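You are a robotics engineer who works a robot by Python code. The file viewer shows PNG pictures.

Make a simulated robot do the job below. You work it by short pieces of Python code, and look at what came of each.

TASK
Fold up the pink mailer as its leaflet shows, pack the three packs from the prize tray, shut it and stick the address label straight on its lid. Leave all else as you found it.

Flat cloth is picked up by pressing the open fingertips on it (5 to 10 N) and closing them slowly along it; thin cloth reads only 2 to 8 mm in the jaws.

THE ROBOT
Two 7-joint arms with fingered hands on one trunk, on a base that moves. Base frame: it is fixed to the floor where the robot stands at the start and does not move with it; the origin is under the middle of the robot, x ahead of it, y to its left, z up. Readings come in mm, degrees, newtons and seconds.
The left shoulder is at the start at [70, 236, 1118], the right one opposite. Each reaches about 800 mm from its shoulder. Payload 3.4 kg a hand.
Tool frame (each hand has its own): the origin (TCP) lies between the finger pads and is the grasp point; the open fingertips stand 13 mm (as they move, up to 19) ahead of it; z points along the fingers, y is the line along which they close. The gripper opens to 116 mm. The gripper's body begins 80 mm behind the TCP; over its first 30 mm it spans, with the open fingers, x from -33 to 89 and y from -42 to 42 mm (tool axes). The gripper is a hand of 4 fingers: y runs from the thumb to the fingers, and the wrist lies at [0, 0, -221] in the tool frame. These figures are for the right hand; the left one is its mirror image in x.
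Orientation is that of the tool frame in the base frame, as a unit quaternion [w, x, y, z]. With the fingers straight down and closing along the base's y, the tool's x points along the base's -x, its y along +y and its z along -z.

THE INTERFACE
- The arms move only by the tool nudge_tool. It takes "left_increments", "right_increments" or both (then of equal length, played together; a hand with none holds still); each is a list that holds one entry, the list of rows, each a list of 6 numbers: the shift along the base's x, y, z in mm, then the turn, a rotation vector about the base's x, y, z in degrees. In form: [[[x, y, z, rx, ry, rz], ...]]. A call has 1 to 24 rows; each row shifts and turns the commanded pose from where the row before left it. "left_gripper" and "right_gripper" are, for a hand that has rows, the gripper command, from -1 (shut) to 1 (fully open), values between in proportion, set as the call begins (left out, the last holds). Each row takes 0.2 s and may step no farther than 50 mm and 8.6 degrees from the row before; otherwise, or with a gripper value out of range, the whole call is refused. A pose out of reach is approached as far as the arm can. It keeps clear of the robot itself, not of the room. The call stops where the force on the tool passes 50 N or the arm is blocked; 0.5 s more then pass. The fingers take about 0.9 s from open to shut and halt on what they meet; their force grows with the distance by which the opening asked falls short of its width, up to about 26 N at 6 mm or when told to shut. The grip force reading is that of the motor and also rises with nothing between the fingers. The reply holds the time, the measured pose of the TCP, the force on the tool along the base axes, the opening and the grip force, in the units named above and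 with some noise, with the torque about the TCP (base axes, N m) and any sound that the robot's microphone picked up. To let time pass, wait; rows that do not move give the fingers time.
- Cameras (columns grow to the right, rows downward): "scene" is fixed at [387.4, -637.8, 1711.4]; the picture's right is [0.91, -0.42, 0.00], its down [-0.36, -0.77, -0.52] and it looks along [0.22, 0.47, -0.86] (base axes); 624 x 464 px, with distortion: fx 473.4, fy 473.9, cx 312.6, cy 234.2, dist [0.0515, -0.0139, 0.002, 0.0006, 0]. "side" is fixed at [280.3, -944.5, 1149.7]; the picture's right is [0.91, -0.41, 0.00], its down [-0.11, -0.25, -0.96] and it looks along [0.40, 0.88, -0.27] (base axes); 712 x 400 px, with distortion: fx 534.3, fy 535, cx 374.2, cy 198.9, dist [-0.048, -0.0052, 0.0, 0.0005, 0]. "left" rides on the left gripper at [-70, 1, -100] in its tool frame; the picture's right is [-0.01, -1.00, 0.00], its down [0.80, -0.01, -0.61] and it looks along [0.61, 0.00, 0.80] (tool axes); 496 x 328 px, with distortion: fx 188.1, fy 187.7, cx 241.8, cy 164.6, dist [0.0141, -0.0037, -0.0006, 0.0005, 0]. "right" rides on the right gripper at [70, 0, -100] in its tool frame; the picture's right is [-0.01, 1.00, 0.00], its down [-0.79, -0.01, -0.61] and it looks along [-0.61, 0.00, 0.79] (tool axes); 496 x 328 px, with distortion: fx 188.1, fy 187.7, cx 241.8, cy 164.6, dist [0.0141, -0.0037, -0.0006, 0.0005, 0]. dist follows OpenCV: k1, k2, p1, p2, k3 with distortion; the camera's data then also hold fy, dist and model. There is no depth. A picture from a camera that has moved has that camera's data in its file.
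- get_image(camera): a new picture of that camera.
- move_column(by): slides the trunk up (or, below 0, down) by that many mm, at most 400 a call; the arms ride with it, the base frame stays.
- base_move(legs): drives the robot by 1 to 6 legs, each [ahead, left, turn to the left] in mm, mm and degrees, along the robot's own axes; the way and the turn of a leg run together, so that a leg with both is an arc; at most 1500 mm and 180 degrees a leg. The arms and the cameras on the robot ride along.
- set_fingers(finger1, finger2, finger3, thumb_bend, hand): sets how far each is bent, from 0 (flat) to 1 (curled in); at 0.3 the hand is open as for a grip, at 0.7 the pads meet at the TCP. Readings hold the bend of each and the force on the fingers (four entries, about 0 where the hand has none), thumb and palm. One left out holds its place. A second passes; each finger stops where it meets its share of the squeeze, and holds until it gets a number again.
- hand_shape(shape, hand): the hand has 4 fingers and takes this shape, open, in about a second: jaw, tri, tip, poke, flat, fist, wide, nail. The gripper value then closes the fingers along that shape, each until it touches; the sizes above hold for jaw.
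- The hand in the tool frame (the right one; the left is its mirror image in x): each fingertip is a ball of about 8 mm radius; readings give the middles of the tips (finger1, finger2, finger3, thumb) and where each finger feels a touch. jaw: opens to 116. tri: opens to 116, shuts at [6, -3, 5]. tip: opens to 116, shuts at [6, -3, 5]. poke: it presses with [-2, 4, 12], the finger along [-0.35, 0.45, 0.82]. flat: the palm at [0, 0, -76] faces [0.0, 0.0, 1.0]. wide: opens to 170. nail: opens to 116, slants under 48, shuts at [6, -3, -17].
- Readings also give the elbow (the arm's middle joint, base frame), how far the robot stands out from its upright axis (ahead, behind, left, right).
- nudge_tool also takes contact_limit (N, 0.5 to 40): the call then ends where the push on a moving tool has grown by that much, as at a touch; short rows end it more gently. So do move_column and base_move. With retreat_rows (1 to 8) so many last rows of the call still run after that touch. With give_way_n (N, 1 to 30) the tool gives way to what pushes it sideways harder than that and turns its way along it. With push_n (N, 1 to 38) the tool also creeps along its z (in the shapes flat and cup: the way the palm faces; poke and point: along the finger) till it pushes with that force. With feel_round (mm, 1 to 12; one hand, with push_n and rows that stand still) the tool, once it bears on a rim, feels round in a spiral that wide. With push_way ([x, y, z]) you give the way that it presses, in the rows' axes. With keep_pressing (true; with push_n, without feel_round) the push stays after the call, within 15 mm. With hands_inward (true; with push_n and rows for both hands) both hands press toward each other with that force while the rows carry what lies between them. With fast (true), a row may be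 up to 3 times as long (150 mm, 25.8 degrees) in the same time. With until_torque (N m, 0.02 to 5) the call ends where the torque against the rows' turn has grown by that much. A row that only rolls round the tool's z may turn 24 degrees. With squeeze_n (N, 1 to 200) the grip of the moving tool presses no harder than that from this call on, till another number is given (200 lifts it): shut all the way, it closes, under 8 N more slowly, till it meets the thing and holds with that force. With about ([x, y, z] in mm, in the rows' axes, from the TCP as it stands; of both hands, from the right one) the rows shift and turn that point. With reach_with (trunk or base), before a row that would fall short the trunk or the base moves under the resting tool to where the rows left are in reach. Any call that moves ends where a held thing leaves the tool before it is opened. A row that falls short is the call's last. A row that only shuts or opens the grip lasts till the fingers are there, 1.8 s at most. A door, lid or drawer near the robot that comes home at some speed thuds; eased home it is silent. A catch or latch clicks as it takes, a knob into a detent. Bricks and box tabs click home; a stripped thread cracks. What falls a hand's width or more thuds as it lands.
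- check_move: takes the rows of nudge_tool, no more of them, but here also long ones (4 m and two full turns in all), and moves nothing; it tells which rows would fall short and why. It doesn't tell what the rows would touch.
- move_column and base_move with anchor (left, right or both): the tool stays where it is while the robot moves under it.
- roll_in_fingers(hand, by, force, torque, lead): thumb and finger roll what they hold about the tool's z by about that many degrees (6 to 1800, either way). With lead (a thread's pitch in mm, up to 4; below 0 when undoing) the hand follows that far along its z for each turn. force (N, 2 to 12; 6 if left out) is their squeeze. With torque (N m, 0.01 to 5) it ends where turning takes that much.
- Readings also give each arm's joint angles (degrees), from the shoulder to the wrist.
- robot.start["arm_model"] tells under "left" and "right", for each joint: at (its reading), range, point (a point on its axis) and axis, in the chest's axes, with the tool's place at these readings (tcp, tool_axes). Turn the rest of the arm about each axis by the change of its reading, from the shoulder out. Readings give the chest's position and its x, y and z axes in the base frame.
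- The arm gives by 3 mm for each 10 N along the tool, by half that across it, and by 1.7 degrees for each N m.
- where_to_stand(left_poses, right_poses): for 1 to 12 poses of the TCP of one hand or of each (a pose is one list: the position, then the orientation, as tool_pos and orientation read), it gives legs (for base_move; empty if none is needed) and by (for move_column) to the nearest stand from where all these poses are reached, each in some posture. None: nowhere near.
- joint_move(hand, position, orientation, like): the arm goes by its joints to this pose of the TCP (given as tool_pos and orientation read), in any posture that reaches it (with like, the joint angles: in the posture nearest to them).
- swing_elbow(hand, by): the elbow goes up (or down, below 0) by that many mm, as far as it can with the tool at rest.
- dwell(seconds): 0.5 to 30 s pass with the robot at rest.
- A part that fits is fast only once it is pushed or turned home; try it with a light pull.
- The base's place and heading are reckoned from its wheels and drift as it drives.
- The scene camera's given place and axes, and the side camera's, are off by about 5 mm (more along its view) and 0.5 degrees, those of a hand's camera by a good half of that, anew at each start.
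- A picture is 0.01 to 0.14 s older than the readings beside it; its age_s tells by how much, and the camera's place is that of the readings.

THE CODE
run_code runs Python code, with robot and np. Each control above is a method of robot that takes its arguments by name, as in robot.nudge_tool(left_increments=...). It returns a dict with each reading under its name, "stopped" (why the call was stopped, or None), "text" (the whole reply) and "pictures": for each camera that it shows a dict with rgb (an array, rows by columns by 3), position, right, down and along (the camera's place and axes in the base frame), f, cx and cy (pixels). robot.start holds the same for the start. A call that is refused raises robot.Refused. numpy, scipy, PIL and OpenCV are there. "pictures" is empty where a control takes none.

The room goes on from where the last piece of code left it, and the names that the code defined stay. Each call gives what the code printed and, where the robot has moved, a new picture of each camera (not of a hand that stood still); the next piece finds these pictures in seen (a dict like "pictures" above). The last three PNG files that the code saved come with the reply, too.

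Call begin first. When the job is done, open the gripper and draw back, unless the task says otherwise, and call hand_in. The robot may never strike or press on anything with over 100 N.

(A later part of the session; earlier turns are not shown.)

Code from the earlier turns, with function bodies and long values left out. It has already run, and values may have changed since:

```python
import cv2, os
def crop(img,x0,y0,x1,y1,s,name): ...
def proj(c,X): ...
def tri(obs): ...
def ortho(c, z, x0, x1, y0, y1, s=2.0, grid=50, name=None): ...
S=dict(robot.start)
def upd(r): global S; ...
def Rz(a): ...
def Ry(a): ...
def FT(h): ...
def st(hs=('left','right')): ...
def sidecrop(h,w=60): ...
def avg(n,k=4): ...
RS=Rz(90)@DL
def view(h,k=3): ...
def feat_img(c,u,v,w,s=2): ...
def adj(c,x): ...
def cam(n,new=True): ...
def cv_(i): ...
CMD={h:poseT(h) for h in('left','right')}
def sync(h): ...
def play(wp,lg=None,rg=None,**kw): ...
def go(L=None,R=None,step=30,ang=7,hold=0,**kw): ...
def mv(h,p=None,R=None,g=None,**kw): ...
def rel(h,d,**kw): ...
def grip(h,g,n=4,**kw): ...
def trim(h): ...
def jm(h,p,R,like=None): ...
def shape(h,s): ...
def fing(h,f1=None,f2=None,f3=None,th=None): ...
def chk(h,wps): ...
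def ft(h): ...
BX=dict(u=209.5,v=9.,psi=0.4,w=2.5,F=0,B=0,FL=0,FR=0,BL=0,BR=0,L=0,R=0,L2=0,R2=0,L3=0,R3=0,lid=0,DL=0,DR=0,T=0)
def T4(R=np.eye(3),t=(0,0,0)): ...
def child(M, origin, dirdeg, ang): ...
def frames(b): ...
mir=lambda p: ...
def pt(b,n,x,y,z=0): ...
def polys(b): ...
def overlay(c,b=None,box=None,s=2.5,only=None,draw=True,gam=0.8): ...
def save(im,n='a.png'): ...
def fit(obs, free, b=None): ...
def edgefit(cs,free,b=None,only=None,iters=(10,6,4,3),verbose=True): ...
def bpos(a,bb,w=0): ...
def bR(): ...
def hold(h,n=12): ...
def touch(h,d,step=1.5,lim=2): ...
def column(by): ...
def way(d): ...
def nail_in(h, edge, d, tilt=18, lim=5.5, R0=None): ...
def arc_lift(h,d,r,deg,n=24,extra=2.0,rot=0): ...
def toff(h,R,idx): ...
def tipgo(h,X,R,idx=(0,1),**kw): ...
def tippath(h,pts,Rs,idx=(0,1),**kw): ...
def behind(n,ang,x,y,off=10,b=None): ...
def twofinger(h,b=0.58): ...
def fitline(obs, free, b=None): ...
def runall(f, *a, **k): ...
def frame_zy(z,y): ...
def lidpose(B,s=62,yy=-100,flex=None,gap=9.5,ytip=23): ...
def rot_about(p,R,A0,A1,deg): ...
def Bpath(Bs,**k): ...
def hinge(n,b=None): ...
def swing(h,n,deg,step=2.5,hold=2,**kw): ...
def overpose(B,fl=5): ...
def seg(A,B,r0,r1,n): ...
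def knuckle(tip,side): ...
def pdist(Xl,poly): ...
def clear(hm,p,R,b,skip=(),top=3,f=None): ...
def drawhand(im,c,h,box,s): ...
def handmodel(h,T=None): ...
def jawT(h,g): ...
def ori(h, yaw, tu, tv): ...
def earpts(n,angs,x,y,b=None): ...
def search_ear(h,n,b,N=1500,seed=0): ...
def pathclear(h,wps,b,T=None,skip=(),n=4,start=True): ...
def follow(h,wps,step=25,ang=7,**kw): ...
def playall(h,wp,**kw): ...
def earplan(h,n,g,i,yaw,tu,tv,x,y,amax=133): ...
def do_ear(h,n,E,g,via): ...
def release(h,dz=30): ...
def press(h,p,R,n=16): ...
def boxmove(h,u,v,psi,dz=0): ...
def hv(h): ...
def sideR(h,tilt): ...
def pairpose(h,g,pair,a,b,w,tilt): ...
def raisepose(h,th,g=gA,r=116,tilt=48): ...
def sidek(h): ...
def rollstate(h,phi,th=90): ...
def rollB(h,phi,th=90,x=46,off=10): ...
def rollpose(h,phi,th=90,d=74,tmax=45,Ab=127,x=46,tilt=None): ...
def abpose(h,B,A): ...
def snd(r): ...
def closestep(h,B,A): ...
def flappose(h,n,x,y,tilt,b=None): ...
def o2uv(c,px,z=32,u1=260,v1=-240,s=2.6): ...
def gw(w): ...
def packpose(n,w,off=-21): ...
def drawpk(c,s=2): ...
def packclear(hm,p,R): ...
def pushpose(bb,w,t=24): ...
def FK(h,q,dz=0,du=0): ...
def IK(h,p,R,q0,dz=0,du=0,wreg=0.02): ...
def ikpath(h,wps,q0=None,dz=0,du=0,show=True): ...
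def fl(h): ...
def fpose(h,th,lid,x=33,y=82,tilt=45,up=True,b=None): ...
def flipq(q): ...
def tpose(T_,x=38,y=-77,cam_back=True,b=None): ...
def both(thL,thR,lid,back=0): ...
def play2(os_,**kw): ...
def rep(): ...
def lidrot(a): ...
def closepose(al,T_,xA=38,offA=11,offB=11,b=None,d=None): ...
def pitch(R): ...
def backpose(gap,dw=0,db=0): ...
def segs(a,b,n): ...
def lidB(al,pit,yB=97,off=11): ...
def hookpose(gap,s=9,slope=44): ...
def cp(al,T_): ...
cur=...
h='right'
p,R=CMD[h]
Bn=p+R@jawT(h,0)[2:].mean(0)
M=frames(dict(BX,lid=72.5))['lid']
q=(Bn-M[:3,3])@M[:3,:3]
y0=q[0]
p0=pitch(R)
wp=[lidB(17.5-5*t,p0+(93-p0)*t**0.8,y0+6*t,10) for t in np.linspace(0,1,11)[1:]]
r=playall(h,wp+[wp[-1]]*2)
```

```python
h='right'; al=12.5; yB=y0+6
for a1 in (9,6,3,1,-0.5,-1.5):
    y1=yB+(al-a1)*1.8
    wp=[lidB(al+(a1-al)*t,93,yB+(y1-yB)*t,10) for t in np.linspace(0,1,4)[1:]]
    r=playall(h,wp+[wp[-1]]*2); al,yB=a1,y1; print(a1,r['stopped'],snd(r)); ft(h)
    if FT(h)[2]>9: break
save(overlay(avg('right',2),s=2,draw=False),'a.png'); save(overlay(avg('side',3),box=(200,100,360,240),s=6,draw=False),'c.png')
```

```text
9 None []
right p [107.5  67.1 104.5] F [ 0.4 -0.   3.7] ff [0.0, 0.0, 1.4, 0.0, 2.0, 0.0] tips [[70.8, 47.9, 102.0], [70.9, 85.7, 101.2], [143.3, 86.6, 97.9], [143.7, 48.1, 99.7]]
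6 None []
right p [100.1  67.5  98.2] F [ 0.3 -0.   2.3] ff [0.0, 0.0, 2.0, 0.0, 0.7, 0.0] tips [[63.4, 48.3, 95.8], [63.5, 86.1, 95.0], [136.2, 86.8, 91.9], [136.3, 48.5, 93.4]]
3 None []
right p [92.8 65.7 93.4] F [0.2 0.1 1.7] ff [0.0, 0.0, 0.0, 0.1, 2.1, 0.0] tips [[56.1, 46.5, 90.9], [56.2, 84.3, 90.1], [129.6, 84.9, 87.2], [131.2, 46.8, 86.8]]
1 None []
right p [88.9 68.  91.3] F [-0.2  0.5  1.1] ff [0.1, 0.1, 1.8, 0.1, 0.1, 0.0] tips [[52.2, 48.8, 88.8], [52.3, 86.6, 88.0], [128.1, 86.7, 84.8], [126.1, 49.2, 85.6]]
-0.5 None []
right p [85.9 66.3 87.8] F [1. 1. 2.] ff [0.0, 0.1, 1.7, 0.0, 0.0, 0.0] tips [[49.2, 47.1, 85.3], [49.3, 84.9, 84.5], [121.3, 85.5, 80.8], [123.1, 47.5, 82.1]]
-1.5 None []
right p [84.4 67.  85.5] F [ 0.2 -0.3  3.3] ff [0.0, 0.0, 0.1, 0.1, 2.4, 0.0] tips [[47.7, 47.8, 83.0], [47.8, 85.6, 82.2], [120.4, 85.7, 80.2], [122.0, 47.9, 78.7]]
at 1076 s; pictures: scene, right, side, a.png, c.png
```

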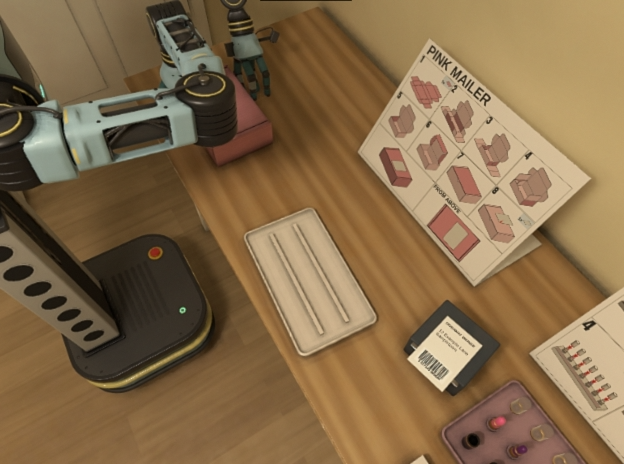

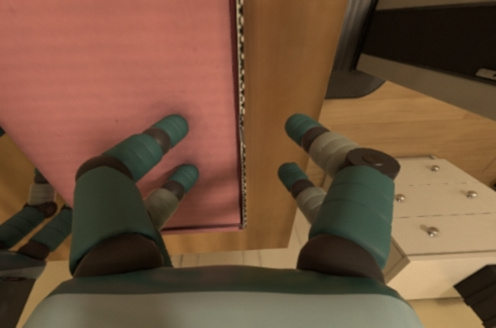

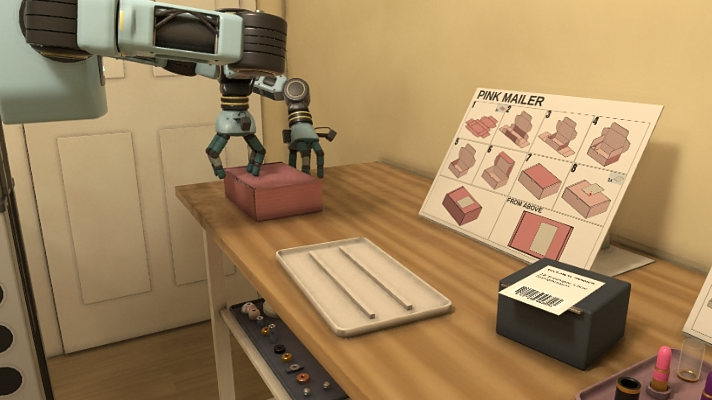

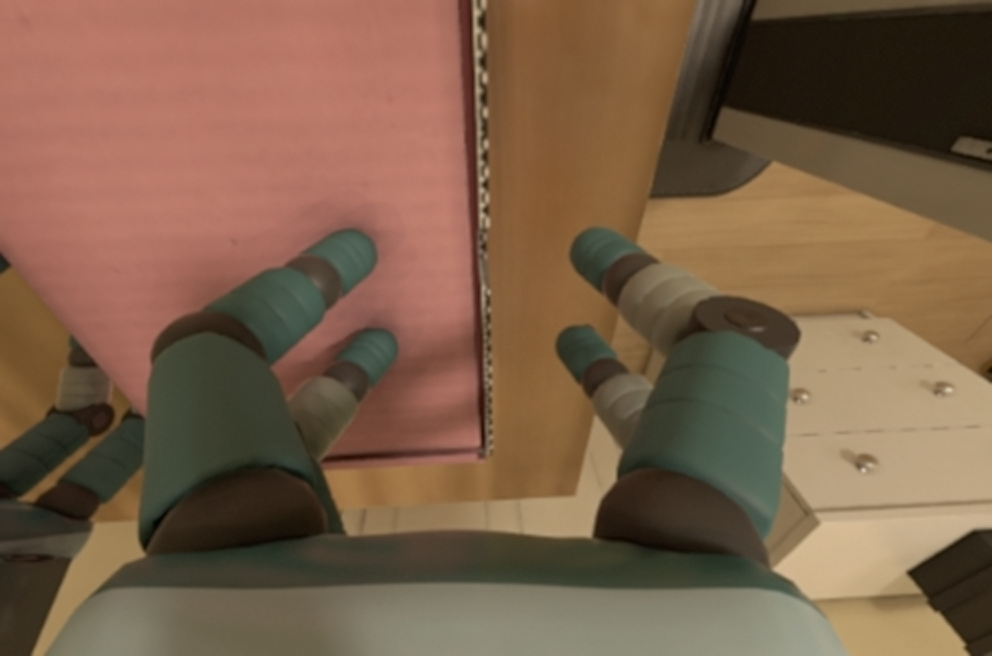

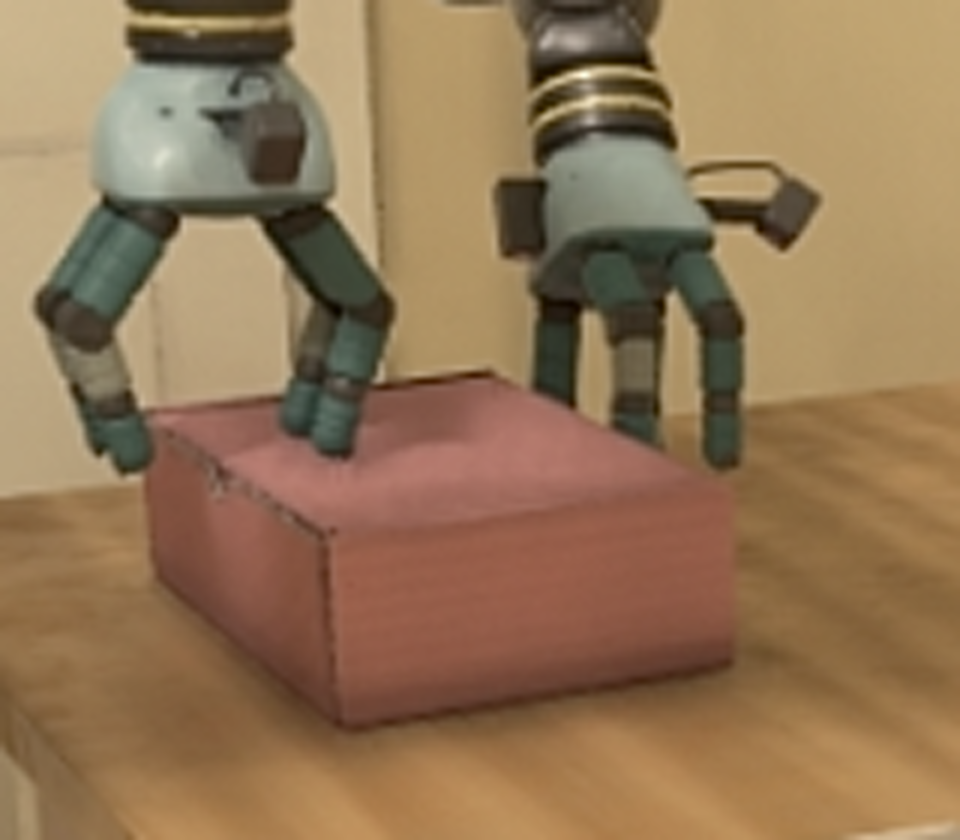

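```python
h='right'
for i in range(4):
    r=rel(h,[0,0,-1.2],step=1.2,hold=2); print(r['stopped'],snd(r)); ft(h)
    if FT(h)[2]>5.5: break
upd(robot.dwell(seconds=2))
r=runall(rel,h,[0,0,12],step=2,hold=1); print(snd(r)); ft(h)
runall(rel,h,[0,0,60],step=10,hold=1)
runall(rel,'left',[18,0,0],step=6); runall(rel,'left',[0,80,80],step=15)
upd(robot.dwell(seconds=3))
save(overlay(avg('right',2),s=2,draw=False),'a.png'); save(overlay(avg('side',4),box=(200,100,360,240),s=6,draw=False),'c.png')
```

```text
None []
right p [84.8 66.3 83.8] F [ 0.3 -0.2  2.7] ff [0.1, 0.1, 0.0, 0.1, 2.1, 0.0] tips [[48.1, 47.1, 81.3], [48.2, 84.9, 80.5], [121.7, 85.5, 78.1], [121.5, 47.6, 76.7]]
None []
right p [84.5 66.3 81. ] F [0.8 1.1 4.4] ff [0.0, 0.0, 3.3, 0.0, 0.3, 0.1] tips [[47.9, 47.0, 78.4], [47.9, 84.8, 77.5], [121.0, 85.5, 74.7], [121.3, 47.7, 74.0]]
None []
right p [84.3 66.2 81. ] F [-0.7  0.4  3.8] ff [0.0, 0.1, 0.8, 0.0, 3.4, 0.0] tips [[47.7, 46.9, 78.4], [47.6, 84.7, 77.5], [120.8, 85.4, 74.7], [121.1, 47.6, 74.0]]
None []
right p [84.1 66.3 80.8] F [ 0.4 -0.3  6.6] ff [0.0, 0.1, 1.9, 0.0, 4.7, 0.0] tips [[47.5, 47.1, 78.1], [47.5, 84.9, 77.2], [120.7, 85.4, 74.6], [120.9, 47.6, 74.0]]
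[]
right p [83.9 67.3 93. ] F [ 1.   0.  -0.1] ff [0.1, 0.0, 0.1, 0.1, 0.0, 0.1] tips [[47.2, 48.0, 90.8], [47.3, 85.8, 89.9], [120.4, 86.4, 86.3], [120.5, 48.6, 85.7]]
at 1091 s; pictures: scene, right, left, side, a.png, c.png
```

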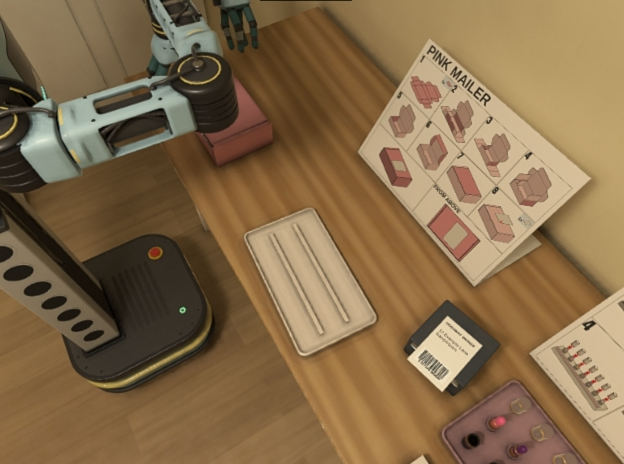

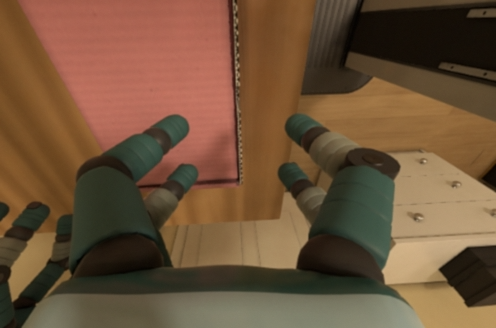

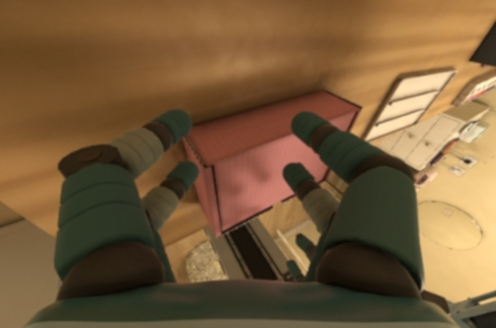

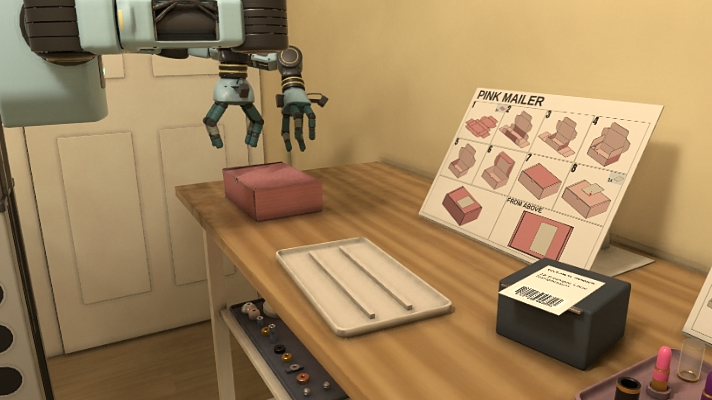

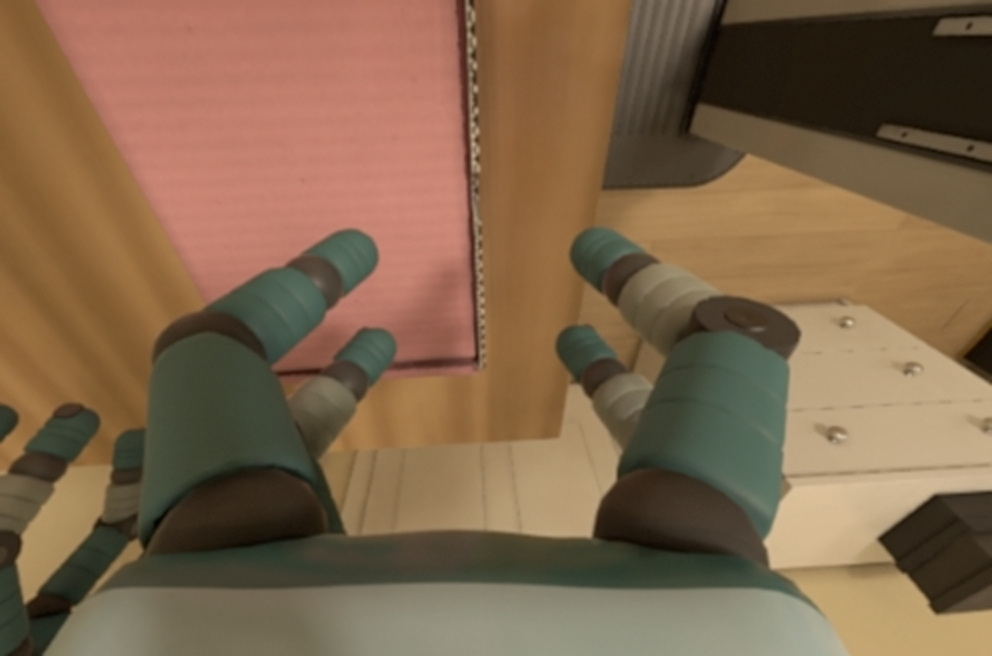

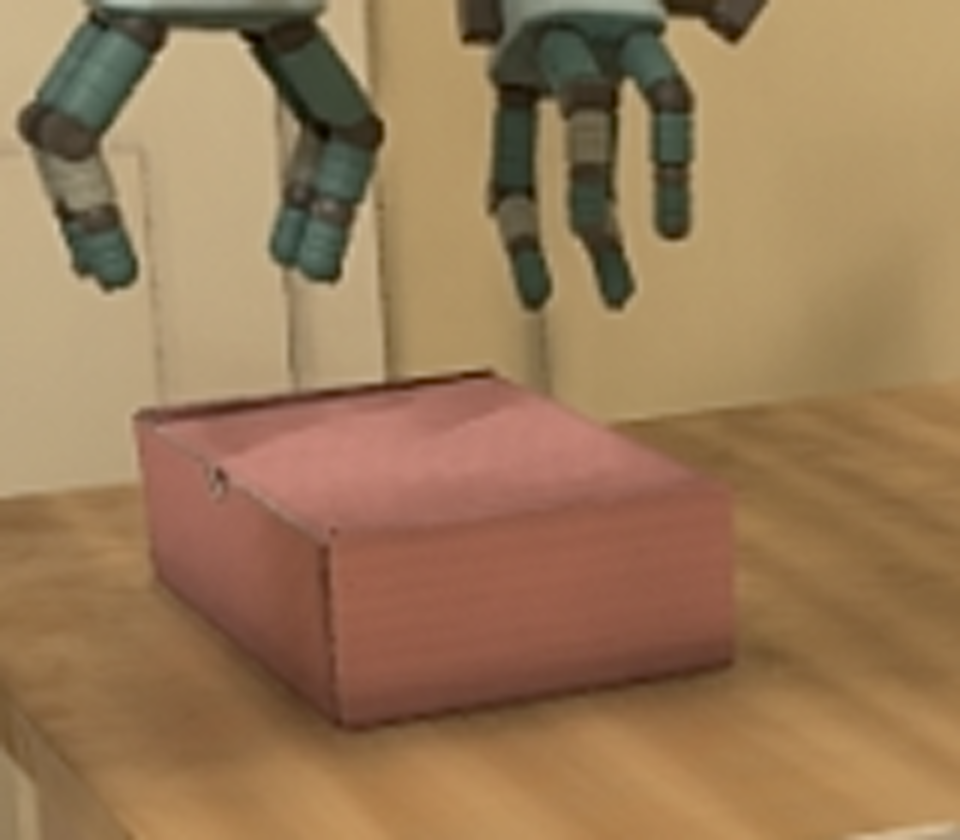

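```python
BX.update(lid=92,T=88,u=160)
cs=avg('scene',6); cd=avg('side',6)
crop(cs['rgb'],395,290,515,410,8,'a.png'); crop(cd['rgb'],485,250,645,380,6,'b.png'); st()
```

```text
left p [277.4 162.7 121.5] z [-0.11, -0.5, -0.86] y [-0.0, 0.87, -0.5] F [ 0.4  0.2 -0.9] w 57.5 ff [0.1, 0.0, 0.0, 0.0, 0.0, 0.1] 
   q [89.0, 32.6, -102.8, 62.0, 126.4, -70.9, 109.0] elb [ 20.5 387.  374. ]
right p [ 84.2  67.1 152.7] z [-0.05, -0.0, -1.0] y [-1.0, -0.0, 0.05] F [0.3 0.9 0.2] w 57.9 ff [0.0, 0.1, 0.1, 0.0, 0.1, 0.1] 
   q [90.5, 12.2, -92.4, 99.9, 92.9, -87.9, -92.6] elb [  48.6 -236.9  387.6]
at 1091 s; pictures: a.png, b.png
```

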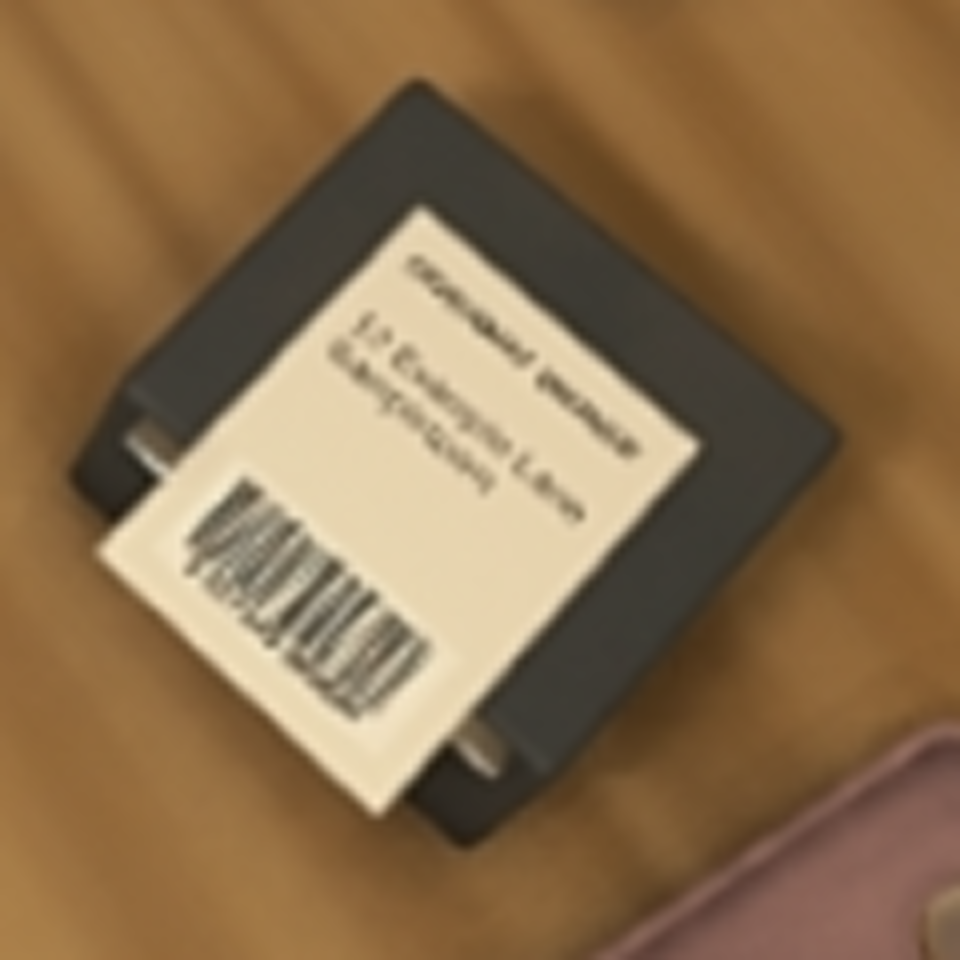

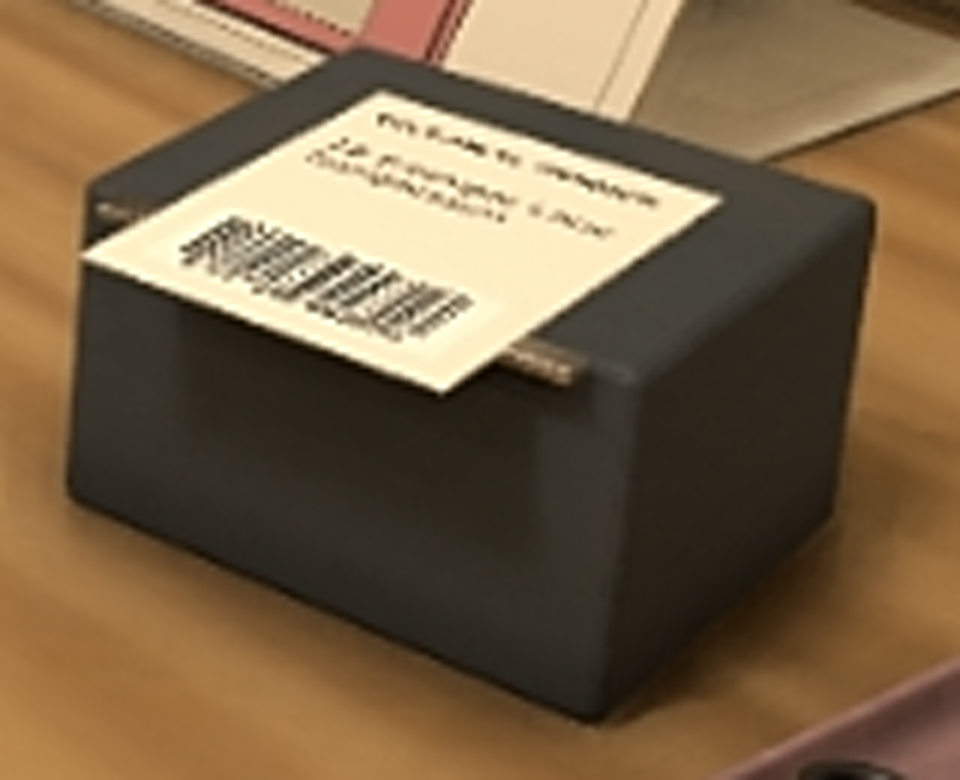

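```python
def sc(px): return (np.array(px)+.5)/8-.5+[395,290]
def sd(px): return (np.array(px)+.5)/6-.5+[485,250]
P_={'FL':((420,203),(385,91)),'FR':((704,443),(724,199)),'NL':((94,550),(80,257)),'NR':((379,818),(443,394)),
 'dFL':((418,74),(358,42)),'dFR':((846,436),(884,200)),'dNL':((122,385),(84,187)),'dNR':((548,775),(630,380)),'dNRb':((466,852),(598,726)),'barR':((496,776),(574,382)),'barL':((123,438),(96,210))}
LP={}
for k,(a,b_) in P_.items():
    X,e=tri([(cs,sc(a)),(cd,sd(b_))]); LP[k]=X; print(k,X.round(1),e)
for a,b_ in (('FL','FR'),('NL','NR'),('NL','FL'),('NR','FR'),('dNL','dFL'),('dNL','dNR')):
    d=LP[b_]-LP[a]; print(a,b_,np.linalg.norm(d).round(1),np.degrees(np.arctan2(d[1],d[0])).round(1))
ortho(cs,0,-20,420,-1100,-500,s=1.6,name='a.png')
```

```text
FL [ 289.5 -645.    77.1] [1.2, 1.2]
FR [ 307.1 -718.8   77. ] [0.2, 0.2]
NL [ 178.8 -671.2   76.1] [1.1, 1.1]
NR [ 196.  -745.8   76.6] [0.5, 0.5]
dFL [ 309.4 -619.5   75.5] [0.7, 0.7]
dFR [ 336.2 -733.5   75.7] [1.1, 1.1]
dNL [ 206.2 -643.9   73.7] [0.2, 0.2]
dNR [ 232.8 -756.4   74.2] [0.3, 0.3]
dNRb [ 233.2 -758.1    4. ] [1.0, 1.0]
barR [ 223.6 -751.3   74. ] [0.6, 0.6]
barL [ 199.4 -654.    74.2] [0.7, 0.7]
FL FR 75.8 -76.6
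NL NR 76.5 -77.0
NL FL 113.8 13.3
NR FR 114.4 13.7
dNL dFL 106.1 13.3
dNL dNR 115.6 -76.7
at 1091 s; pictures: a.png
```

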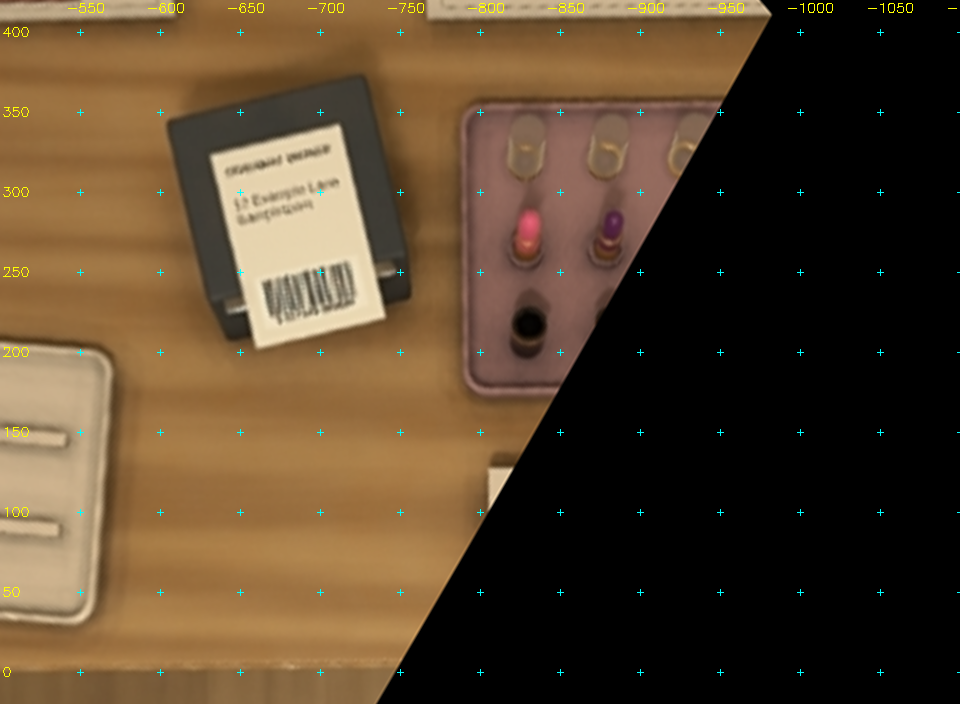

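```python
LAB=dict(c=(LP['FL']+LP['FR']+LP['NL']+LP['NR'])/4,yaw=13.4); LAB['c'][2]=76.6
def labpose(pit,s=11,back=0,dw=0):
    Rl=Rz(LAB['yaw']); R=Rl@Ry(pit-90)@RS; X=LAB['c']+Rl@np.array([-57+s-back,0,dw]); return X-5*R[:,2],R
def placepose(pit,dw=0):
    R=Ry(pit-90)@RS; X=bpos(58,-21,73+dw)-103*R[:,2]; return X-5*R[:,2],R
def ikshift(h,wps,dv,dz=0,q0=None): return ikpath(h,[(p-[0,dv,0],R) for p,R in wps],q0=q0,dz=dz)
for dv in (-200,-300,-400):
    print('dv',dv)
    ikshift('right',[(np.array([190,-200+dv,220.]),Ry(-20)@RS),(np.array([170,-690,170.]),Rz(10)@Ry(-50)@RS),labpose(10,back=50),labpose(10),labpose(10,back=40,dw=50)],dv)
print('place')
for dv in (0,-200):
    ikshift('right',[(np.array([170,-100,200.]),Ry(-50)@RS),placepose(22,60),placepose(22),(placepose(22)[0]+[-35,0,5],placepose(22)[1])],dv)
```

```text
dv -200
   [ 190. -200.  220.] [  97.   64.  -90.  120.   79.  -83. -123.] err 0.0 elb [ -76. -437.  405.]
   [ 170. -490.  170.] [   9.  120.  -50.  106.   28.   16. -105.] err 0.1 elb [-221. -451.  507.]
   [ 145. -519.   77.] [   1.   92.  -62.   80.   66.   56. -158.] err 0.0 elb [-208. -478.  371.]
   [ 193. -507.   77.] [   7.   86.  -58.   77.   59.   47. -155.] err 0.0 elb [-201. -476.  346.]
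   [ 154. -516.  127.] [   7.  101.  -65.   88.   68.   54. -157.] err 0.0 elb [-213. -478.  413.]
dv -300
   [ 190. -200.  220.] [  97.   64.  -90.  120.   79.  -83. -123.] err 0.0 elb [ -76. -437.  405.]
   [ 170. -390.  170.] [  89.  110. -104.  125.   73.  -28. -169.] err 0.0 elb [-290. -470.  380.]
   [ 145. -419.   77.] [  93.  102. -144.  101.   61.   39. -169.] err 13.0 elb [-259. -476.  361.]
   [ 193. -407.   77.] [ -42.   71.    4.   98.   53.   26. -169.] err 0.1 elb [-260. -463.  301.]
   [ 154. -416.  127.] [ -63.   58.   33.  110.   22.   19. -143.] err 0.0 elb [-328. -445.  306.]
dv -400
   [ 190. -200.  220.] [  97.   64.  -90.  120.   79.  -83. -123.] err 0.0 elb [ -76. -437.  405.]
   [ 170. -290.  170.] [  88.  101. -105.  138.   42.  -37. -132.] err 0.0 elb [-249. -478.  380.]
   [ 145. -319.   77.] [  99.  109. -144.  117.   54.   23. -169.] err 50.1 elb [-290. -468.  352.]
   [ 193. -307.   77.] [  96.   90. -144.  106.   68.   32. -169.] err 59.6 elb [-204. -478.  365.]
   [ 154. -316.  127.] [ 109.  120. -144.  125.   49.   10. -169.] err 30.8 elb [-327. -450.  325.]
place
   [ 170. -100.  200.] [  94.   51. -104.  141.   33.  -84.  -83.] err 0.0 elb [ -27. -399.  394.]
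   [118.  35. 173.] [  54.   17.  -95.  129.  -17. -112.  -91.] err 0.1 elb [  -5. -257.  225.]
   [118.  35. 113.] [  50.   18. -101.  121.  -22. -106.  -85.] err 0.0 elb [ -19. -262.  209.]
   [ 83.  35. 118.] [  47.   16. -104.  125.  -26. -112.  -86.] err 0.0 elb [ -27. -254.  198.]
   [170. 100. 200.] [ 100.    2. -105.  110.   47.  -91.  -67.] err 0.0 elb [  50. -188.  427.]
   [118. 235. 173.] [  46.  -20.  -90.   87.  -23. -103.  -96.] err 14.6 elb [-44. -84. 214.]
   [118. 235. 113.] [ 35. -20. -90.  78. -33. -95. -94.] err 10.7 elb [-79. -84. 184.]
   [ 83. 235. 118.] [ 28. -20. -90.  82. -40. -97. -98.] err 12.0 elb [-105.  -84.  168.]
at 1091 s; pictures: none, as the robot has not moved
```

```python
h='right'
for dv in (-250,-350,-450,-550,-650,-720):
  for pit in (10,18):
    W=[(np.array([190,-100,220.]),Ry(-15)@RS),(np.array([210,-690-dv,200.]),Rz(10)@Ry(-35)@RS)]+[(p-[0,dv,0],R) for p,R in (labpose(pit+10,back=10,dw=60),labpose(pit,back=40),labpose(pit),labpose(pit,back=40,dw=50))]
    t=chk(h,W).split('\n')[0]; print(dv,pit,t[:230])
```

```text
-250 10 right hand would fall short: row 2, 3, 4, 5 (row 2: joint 7 at its end (1 is at the shoulder); short by 32.0 mm and 2.0 degrees; another posture of the arm reaches the last pose; with reach_with the robot looks for a place from wh
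-250 18 right hand would fall short: row 2, 3, 4, 5, 6 (row 2: joint 7 at its end (1 is at the shoulder); short by 32.0 mm and 2.0 degrees; another posture of the arm reaches the last pose; with reach_with the robot looks for a place from
-350 10 right hand would fall short: row 4 (row 4: joint 3 at its end (1 is at the shoulder); short by 58.0 mm and 9.0 degrees; another posture of the arm reaches the last pose; with reach_with the robot looks for a place from which the r
-350 18 right hand would fall short: row 4 (row 4: joint 3 at its end (1 is at the shoulder); short by 30.0 mm and 5.0 degrees; another posture of the arm reaches the last pose; with reach_with the robot looks for a place from which the r
-450 10 every row is in reach
-450 18 every row is in reach
-550 10 every row is in reach
-550 18 every row is in reach
-650 10 every row is in reach
-650 18 every row is in reach
-720 10 every row is in reach
-720 18 every row is in reach
at 1091 s; pictures: scene, side
```

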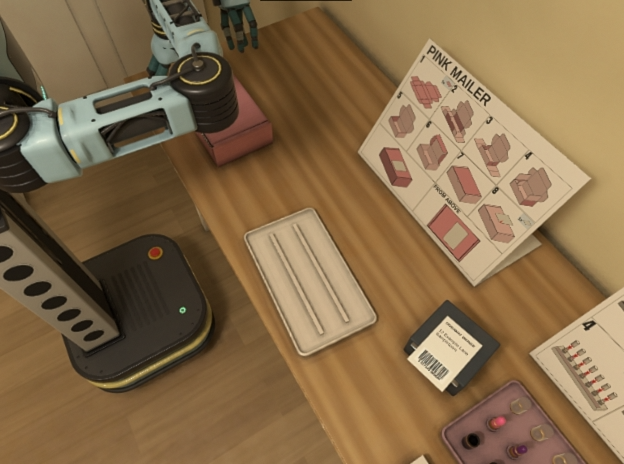

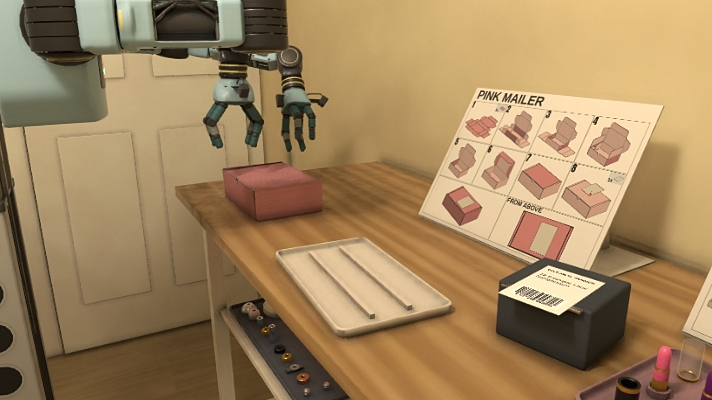

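```python
runall(mv,'left',np.array([180,290,230.]),sideR('left',30),step=22)
runall(mv,'right',np.array([190,-100,220.]),Ry(-15)@RS,step=22,hold=2); trim('left'); trim('right'); st()
cs=avg('scene',5); cd=avg('side',5); cl=avg('left',2); cr=avg('right',2)
b=edgefit([cs,cd,cl,cr],['u','v','psi'],only=['R','F','L','B','L2','R2'])
print(S['robot x, y, heading'],S['stands out'])
im=ortho(cs,-800,-700,50,-1100,100,s=0.8,grid=100,name='a.png')
save(overlay(cd,b,box=(200,130,360,240),s=6),'b.png')
```

```text
trim left [-0.6 -0.6 -0.5] [-0.   0.1  0.2]
trim right [0.2 0.2 0.3] [-0.2  0.2  0.2]
left p [179.4 289.4 229.5] z [0.0, -0.5, -0.87] y [-0.01, 0.87, -0.5] F [ 0.8  0.5 -1.1] w 57.5 ff [0.0, 0.0, 0.0, 0.1, 0.1, 0.0] 
   q [102.0, 70.7, -98.8, 98.8, 121.0, -77.9, 115.8] elb [-100.9  516.   407. ]
right p [190.2 -99.8 220.3] z [0.26, -0.0, -0.97] y [-0.97, -0.0, -0.26] F [ 0.6  0.  -0.1] w 57.9 ff [0.1, 0.0, 0.0, 0.0, 0.0, 0.0] 
   q [97.1, 43.4, -90.0, 112.2, 82.7, -87.4, -111.3] elb [  -6.  -372.4  416.4]
edgefit 452 {'u': 159.2, 'v': 55.6, 'psi': 1.0} med 0.62
[100.7, 162.0, 5.2] [566.0, 263.0, 550.0, 462.0]
at 1097 s; pictures: scene, right, left, side, a.png, b.png
```

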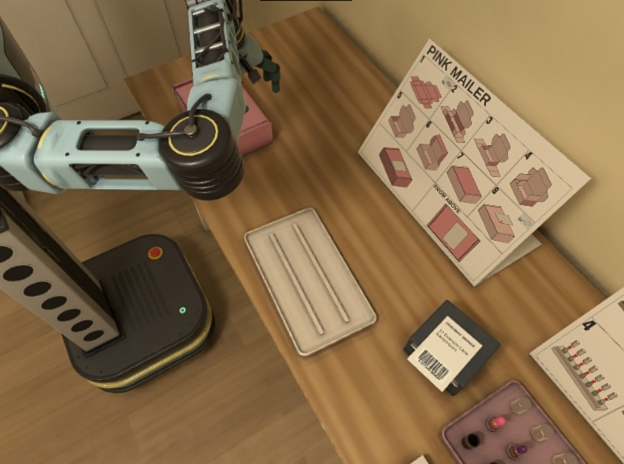

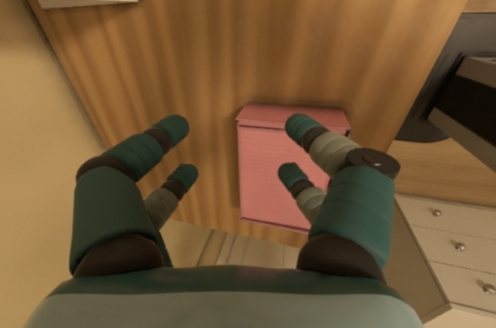

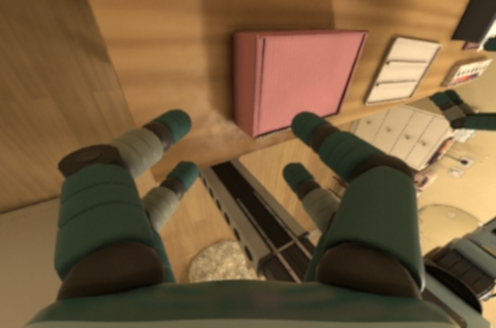

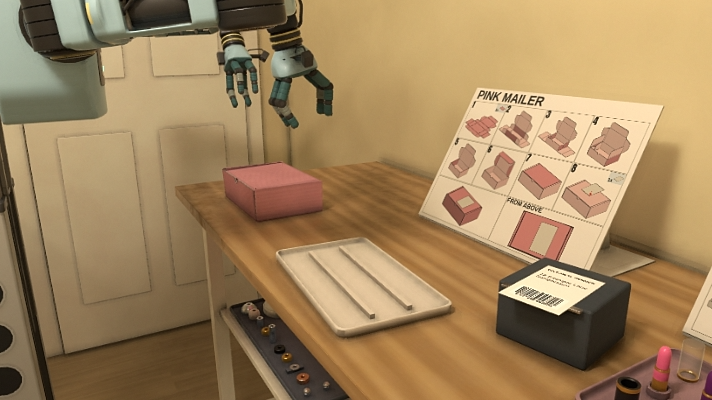

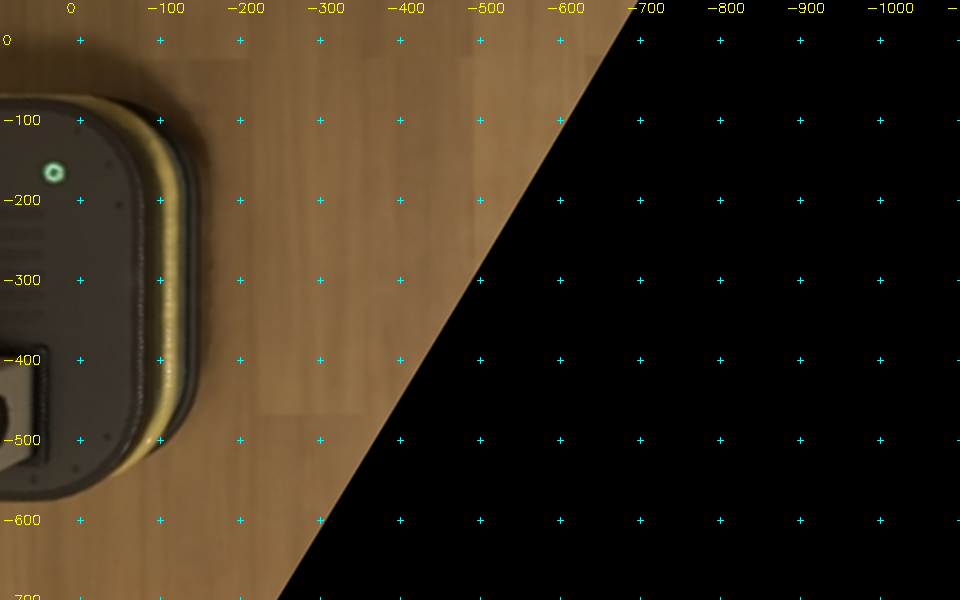

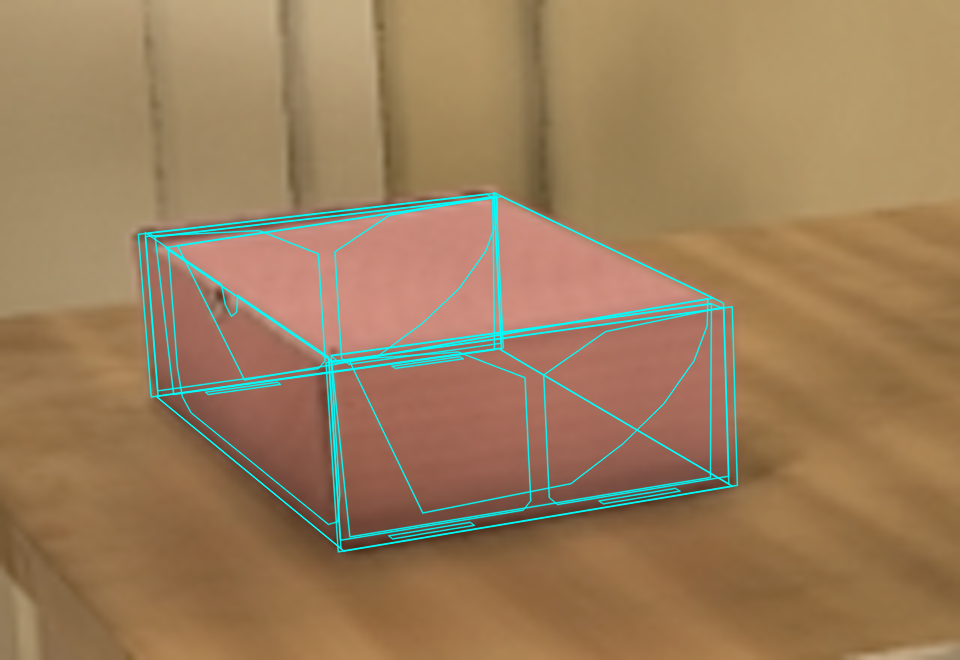

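```python
BX.update(u=159.2,v=55.8,psi=1.0)
r=upd(robot.base_move(legs=[[0,-550,0]])); print(r['stopped'],S['robot x, y, heading']); sync('left'); sync('right'); st()
cr=avg('right',3); cs=avg('scene',3); cd=avg('side',3)
def drawpoly(c,Ps,s=2,box=None,col=(0,255,255)):
    im=overlay(c,s=s,draw=False,box=box); o=np.array(box[:2]) if box else np.zeros(2)
    for X in Ps:
        for k in range(len(X)):
            uv=(proj(c,np.linspace(X[k],X[(k+1)%len(X)],8))-o+.5)*s-.5
            cv2.polylines(im,[np.round(uv*8).astype(np.int32)],False,col,1,cv2.LINE_AA,3)
    return im
def labpoly(L=None):
    L=L or LAB; return [L['c']+Rz(L['yaw'])@np.array([a*57,b*38,0]) for a,b in ((1,1),(1,-1),(-1,-1),(-1,1))]
save(drawpoly(cr,[labpoly()]),'a.png')
```

```text
None [158.4, -376.8, 5.8]
left p [ 179.5 -250.   229.1] z [0.01, -0.5, -0.87] y [-0.01, 0.87, -0.5] F [ 0.8 -0.7 -0.6] w 57.5 ff [0.0, 0.1, 0.1, 0.0, 0.0, 0.0] 
   q [102.0, 70.7, -98.8, 98.8, 121.0, -77.9, 115.8] elb [-109.1  -25.3  410.5]
right p [ 192.8 -639.5  219.1] z [0.26, 0.0, -0.97] y [-0.97, -0.02, -0.26] F [-0.  -0.2 -0.3] w 57.9 ff [0.0, 0.0, 0.0, 0.0, 0.0, 0.0] 
   q [97.0, 43.7, -89.9, 112.4, 82.5, -87.1, -111.3] elb [  -0.9 -912.5  416. ]
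at 1101 s; pictures: scene, right, left, side, a.png
```

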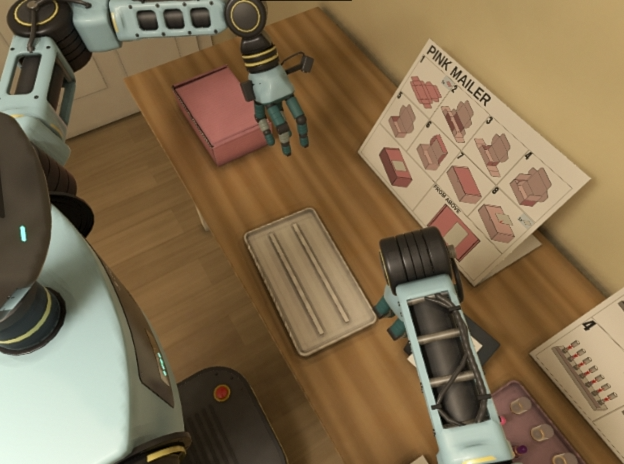

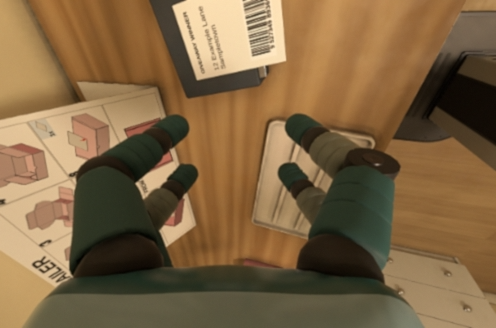

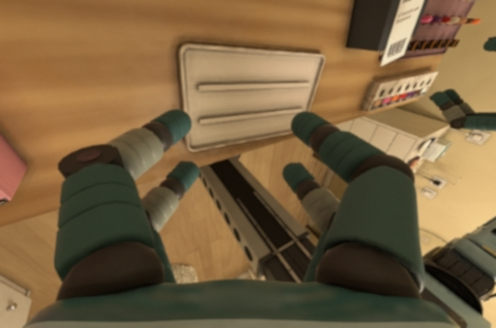

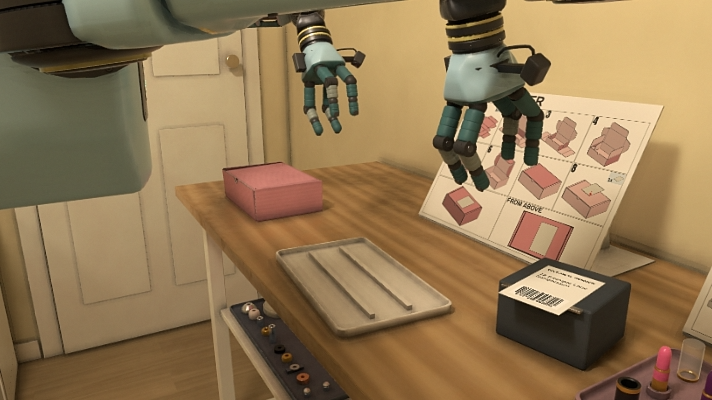

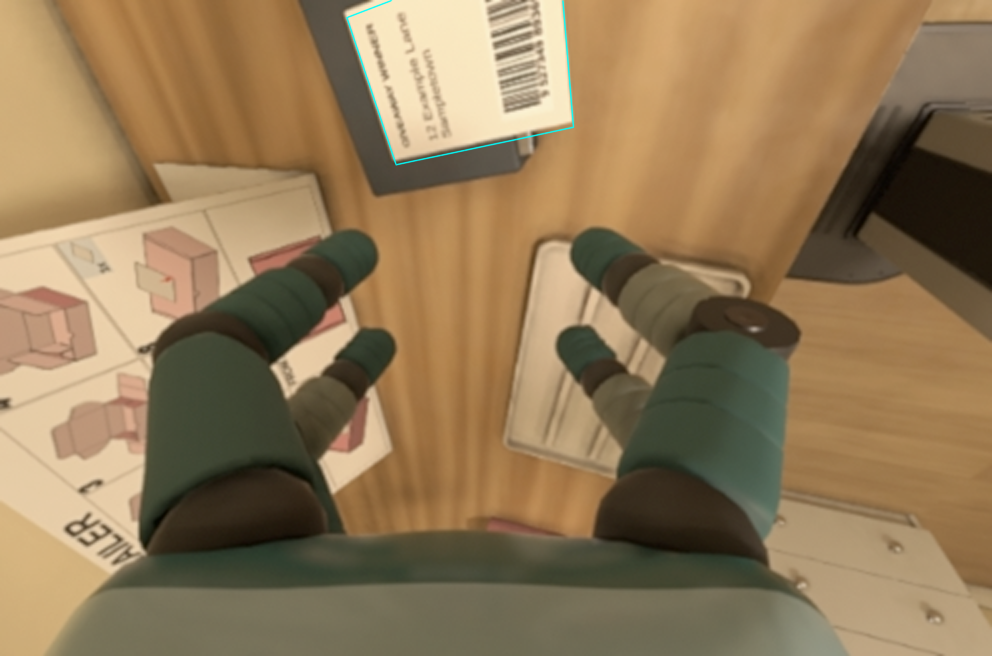

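```python
import inspect
st()
print(LAB, LP)
for n in ('scene','side','right'):
    c=cam(n); save(c['rgb'] if isinstance(c,dict) else c, n+'_now.png')
```

```text
left p [ 179.5 -250.   229.1] z [0.01, -0.5, -0.87] y [-0.01, 0.87, -0.5] F [ 0.8 -0.7 -0.6] w 57.5 ff [0.0, 0.1, 0.1, 0.0, 0.0, 0.0] 
   q [102.0, 70.7, -98.8, 98.8, 121.0, -77.9, 115.8] elb [-109.1  -25.3  410.5]
right p [ 192.8 -639.5  219.1] z [0.26, 0.0, -0.97] y [-0.97, -0.02, -0.26] F [-0.  -0.2 -0.3] w 57.9 ff [0.0, 0.0, 0.0, 0.0, 0.0, 0.0] 
   q [97.0, 43.7, -89.9, 112.4, 82.5, -87.1, -111.3] elb [  -0.9 -912.5  416. ]
{'c': array([ 242.8, -695.2,   76.6]), 'yaw': 13.4} {'FL': array([ 289.5, -645. ,   77.1]), 'FR': array([ 307.1, -718.8,   77. ]), 'NL': array([ 178.8, -671.2,   76.1]), 'NR': array([ 196. , -745.8,   76.6]), 'dFL': array([ 309.4, -619.5,   75.5]), 'dFR': array([ 336.2, -733.5,   75.7]), 'dNL': array([ 206.2, -643.9,   73.7]), 'dNR': array([ 232.8, -756.4,   74.2]), 'dNRb': array([ 233.2, -758.1,    4. ]), 'barR': array([ 223.6, -751.3,   74. ]), 'barL': array([ 199.4, -654. ,   74.2])}
at 1101 s; pictures: scene_now.png, side_now.png, right_now.png
```

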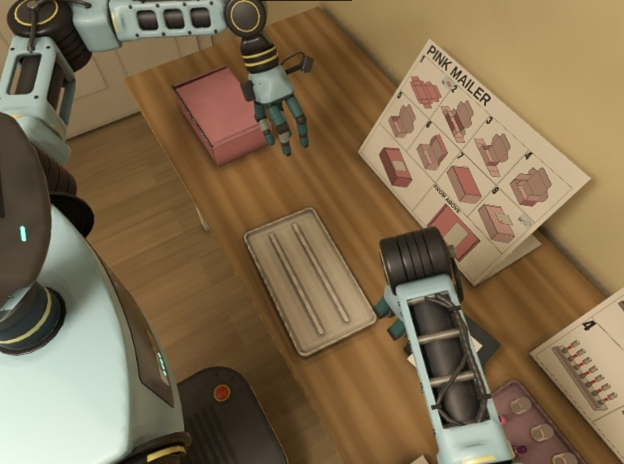

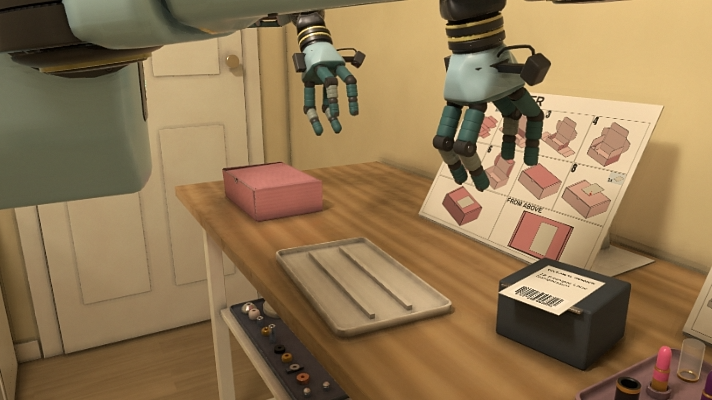

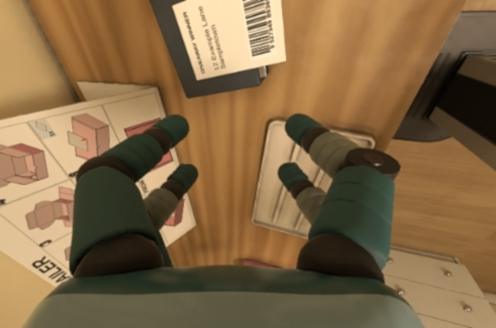

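```python
c=avg('side',4)
im=c['rgb'][150:275,420:640]; save(cv2.resize(np.asarray(im).astype(np.uint8),None,fx=5,fy=5,interpolation=cv2.INTER_CUBIC),'leaf.png')
im=c['rgb'][245:385,480:650]; save(cv2.resize(np.asarray(im).astype(np.uint8),None,fx=6,fy=6,interpolation=cv2.INTER_CUBIC),'disp.png')
c2=avg('scene',4)
im=c2['rgb'][150:300,400:560]; save(cv2.resize(np.asarray(im).astype(np.uint8),None,fx=6,fy=6,interpolation=cv2.INTER_CUBIC),'leaf2.png')
print(RS)
```

```text
[[-0. -1.  0.]
 [-1.  0.  0.]
 [ 0.  0. -1.]]
at 1101 s; pictures: leaf.png, disp.png, leaf2.png
```

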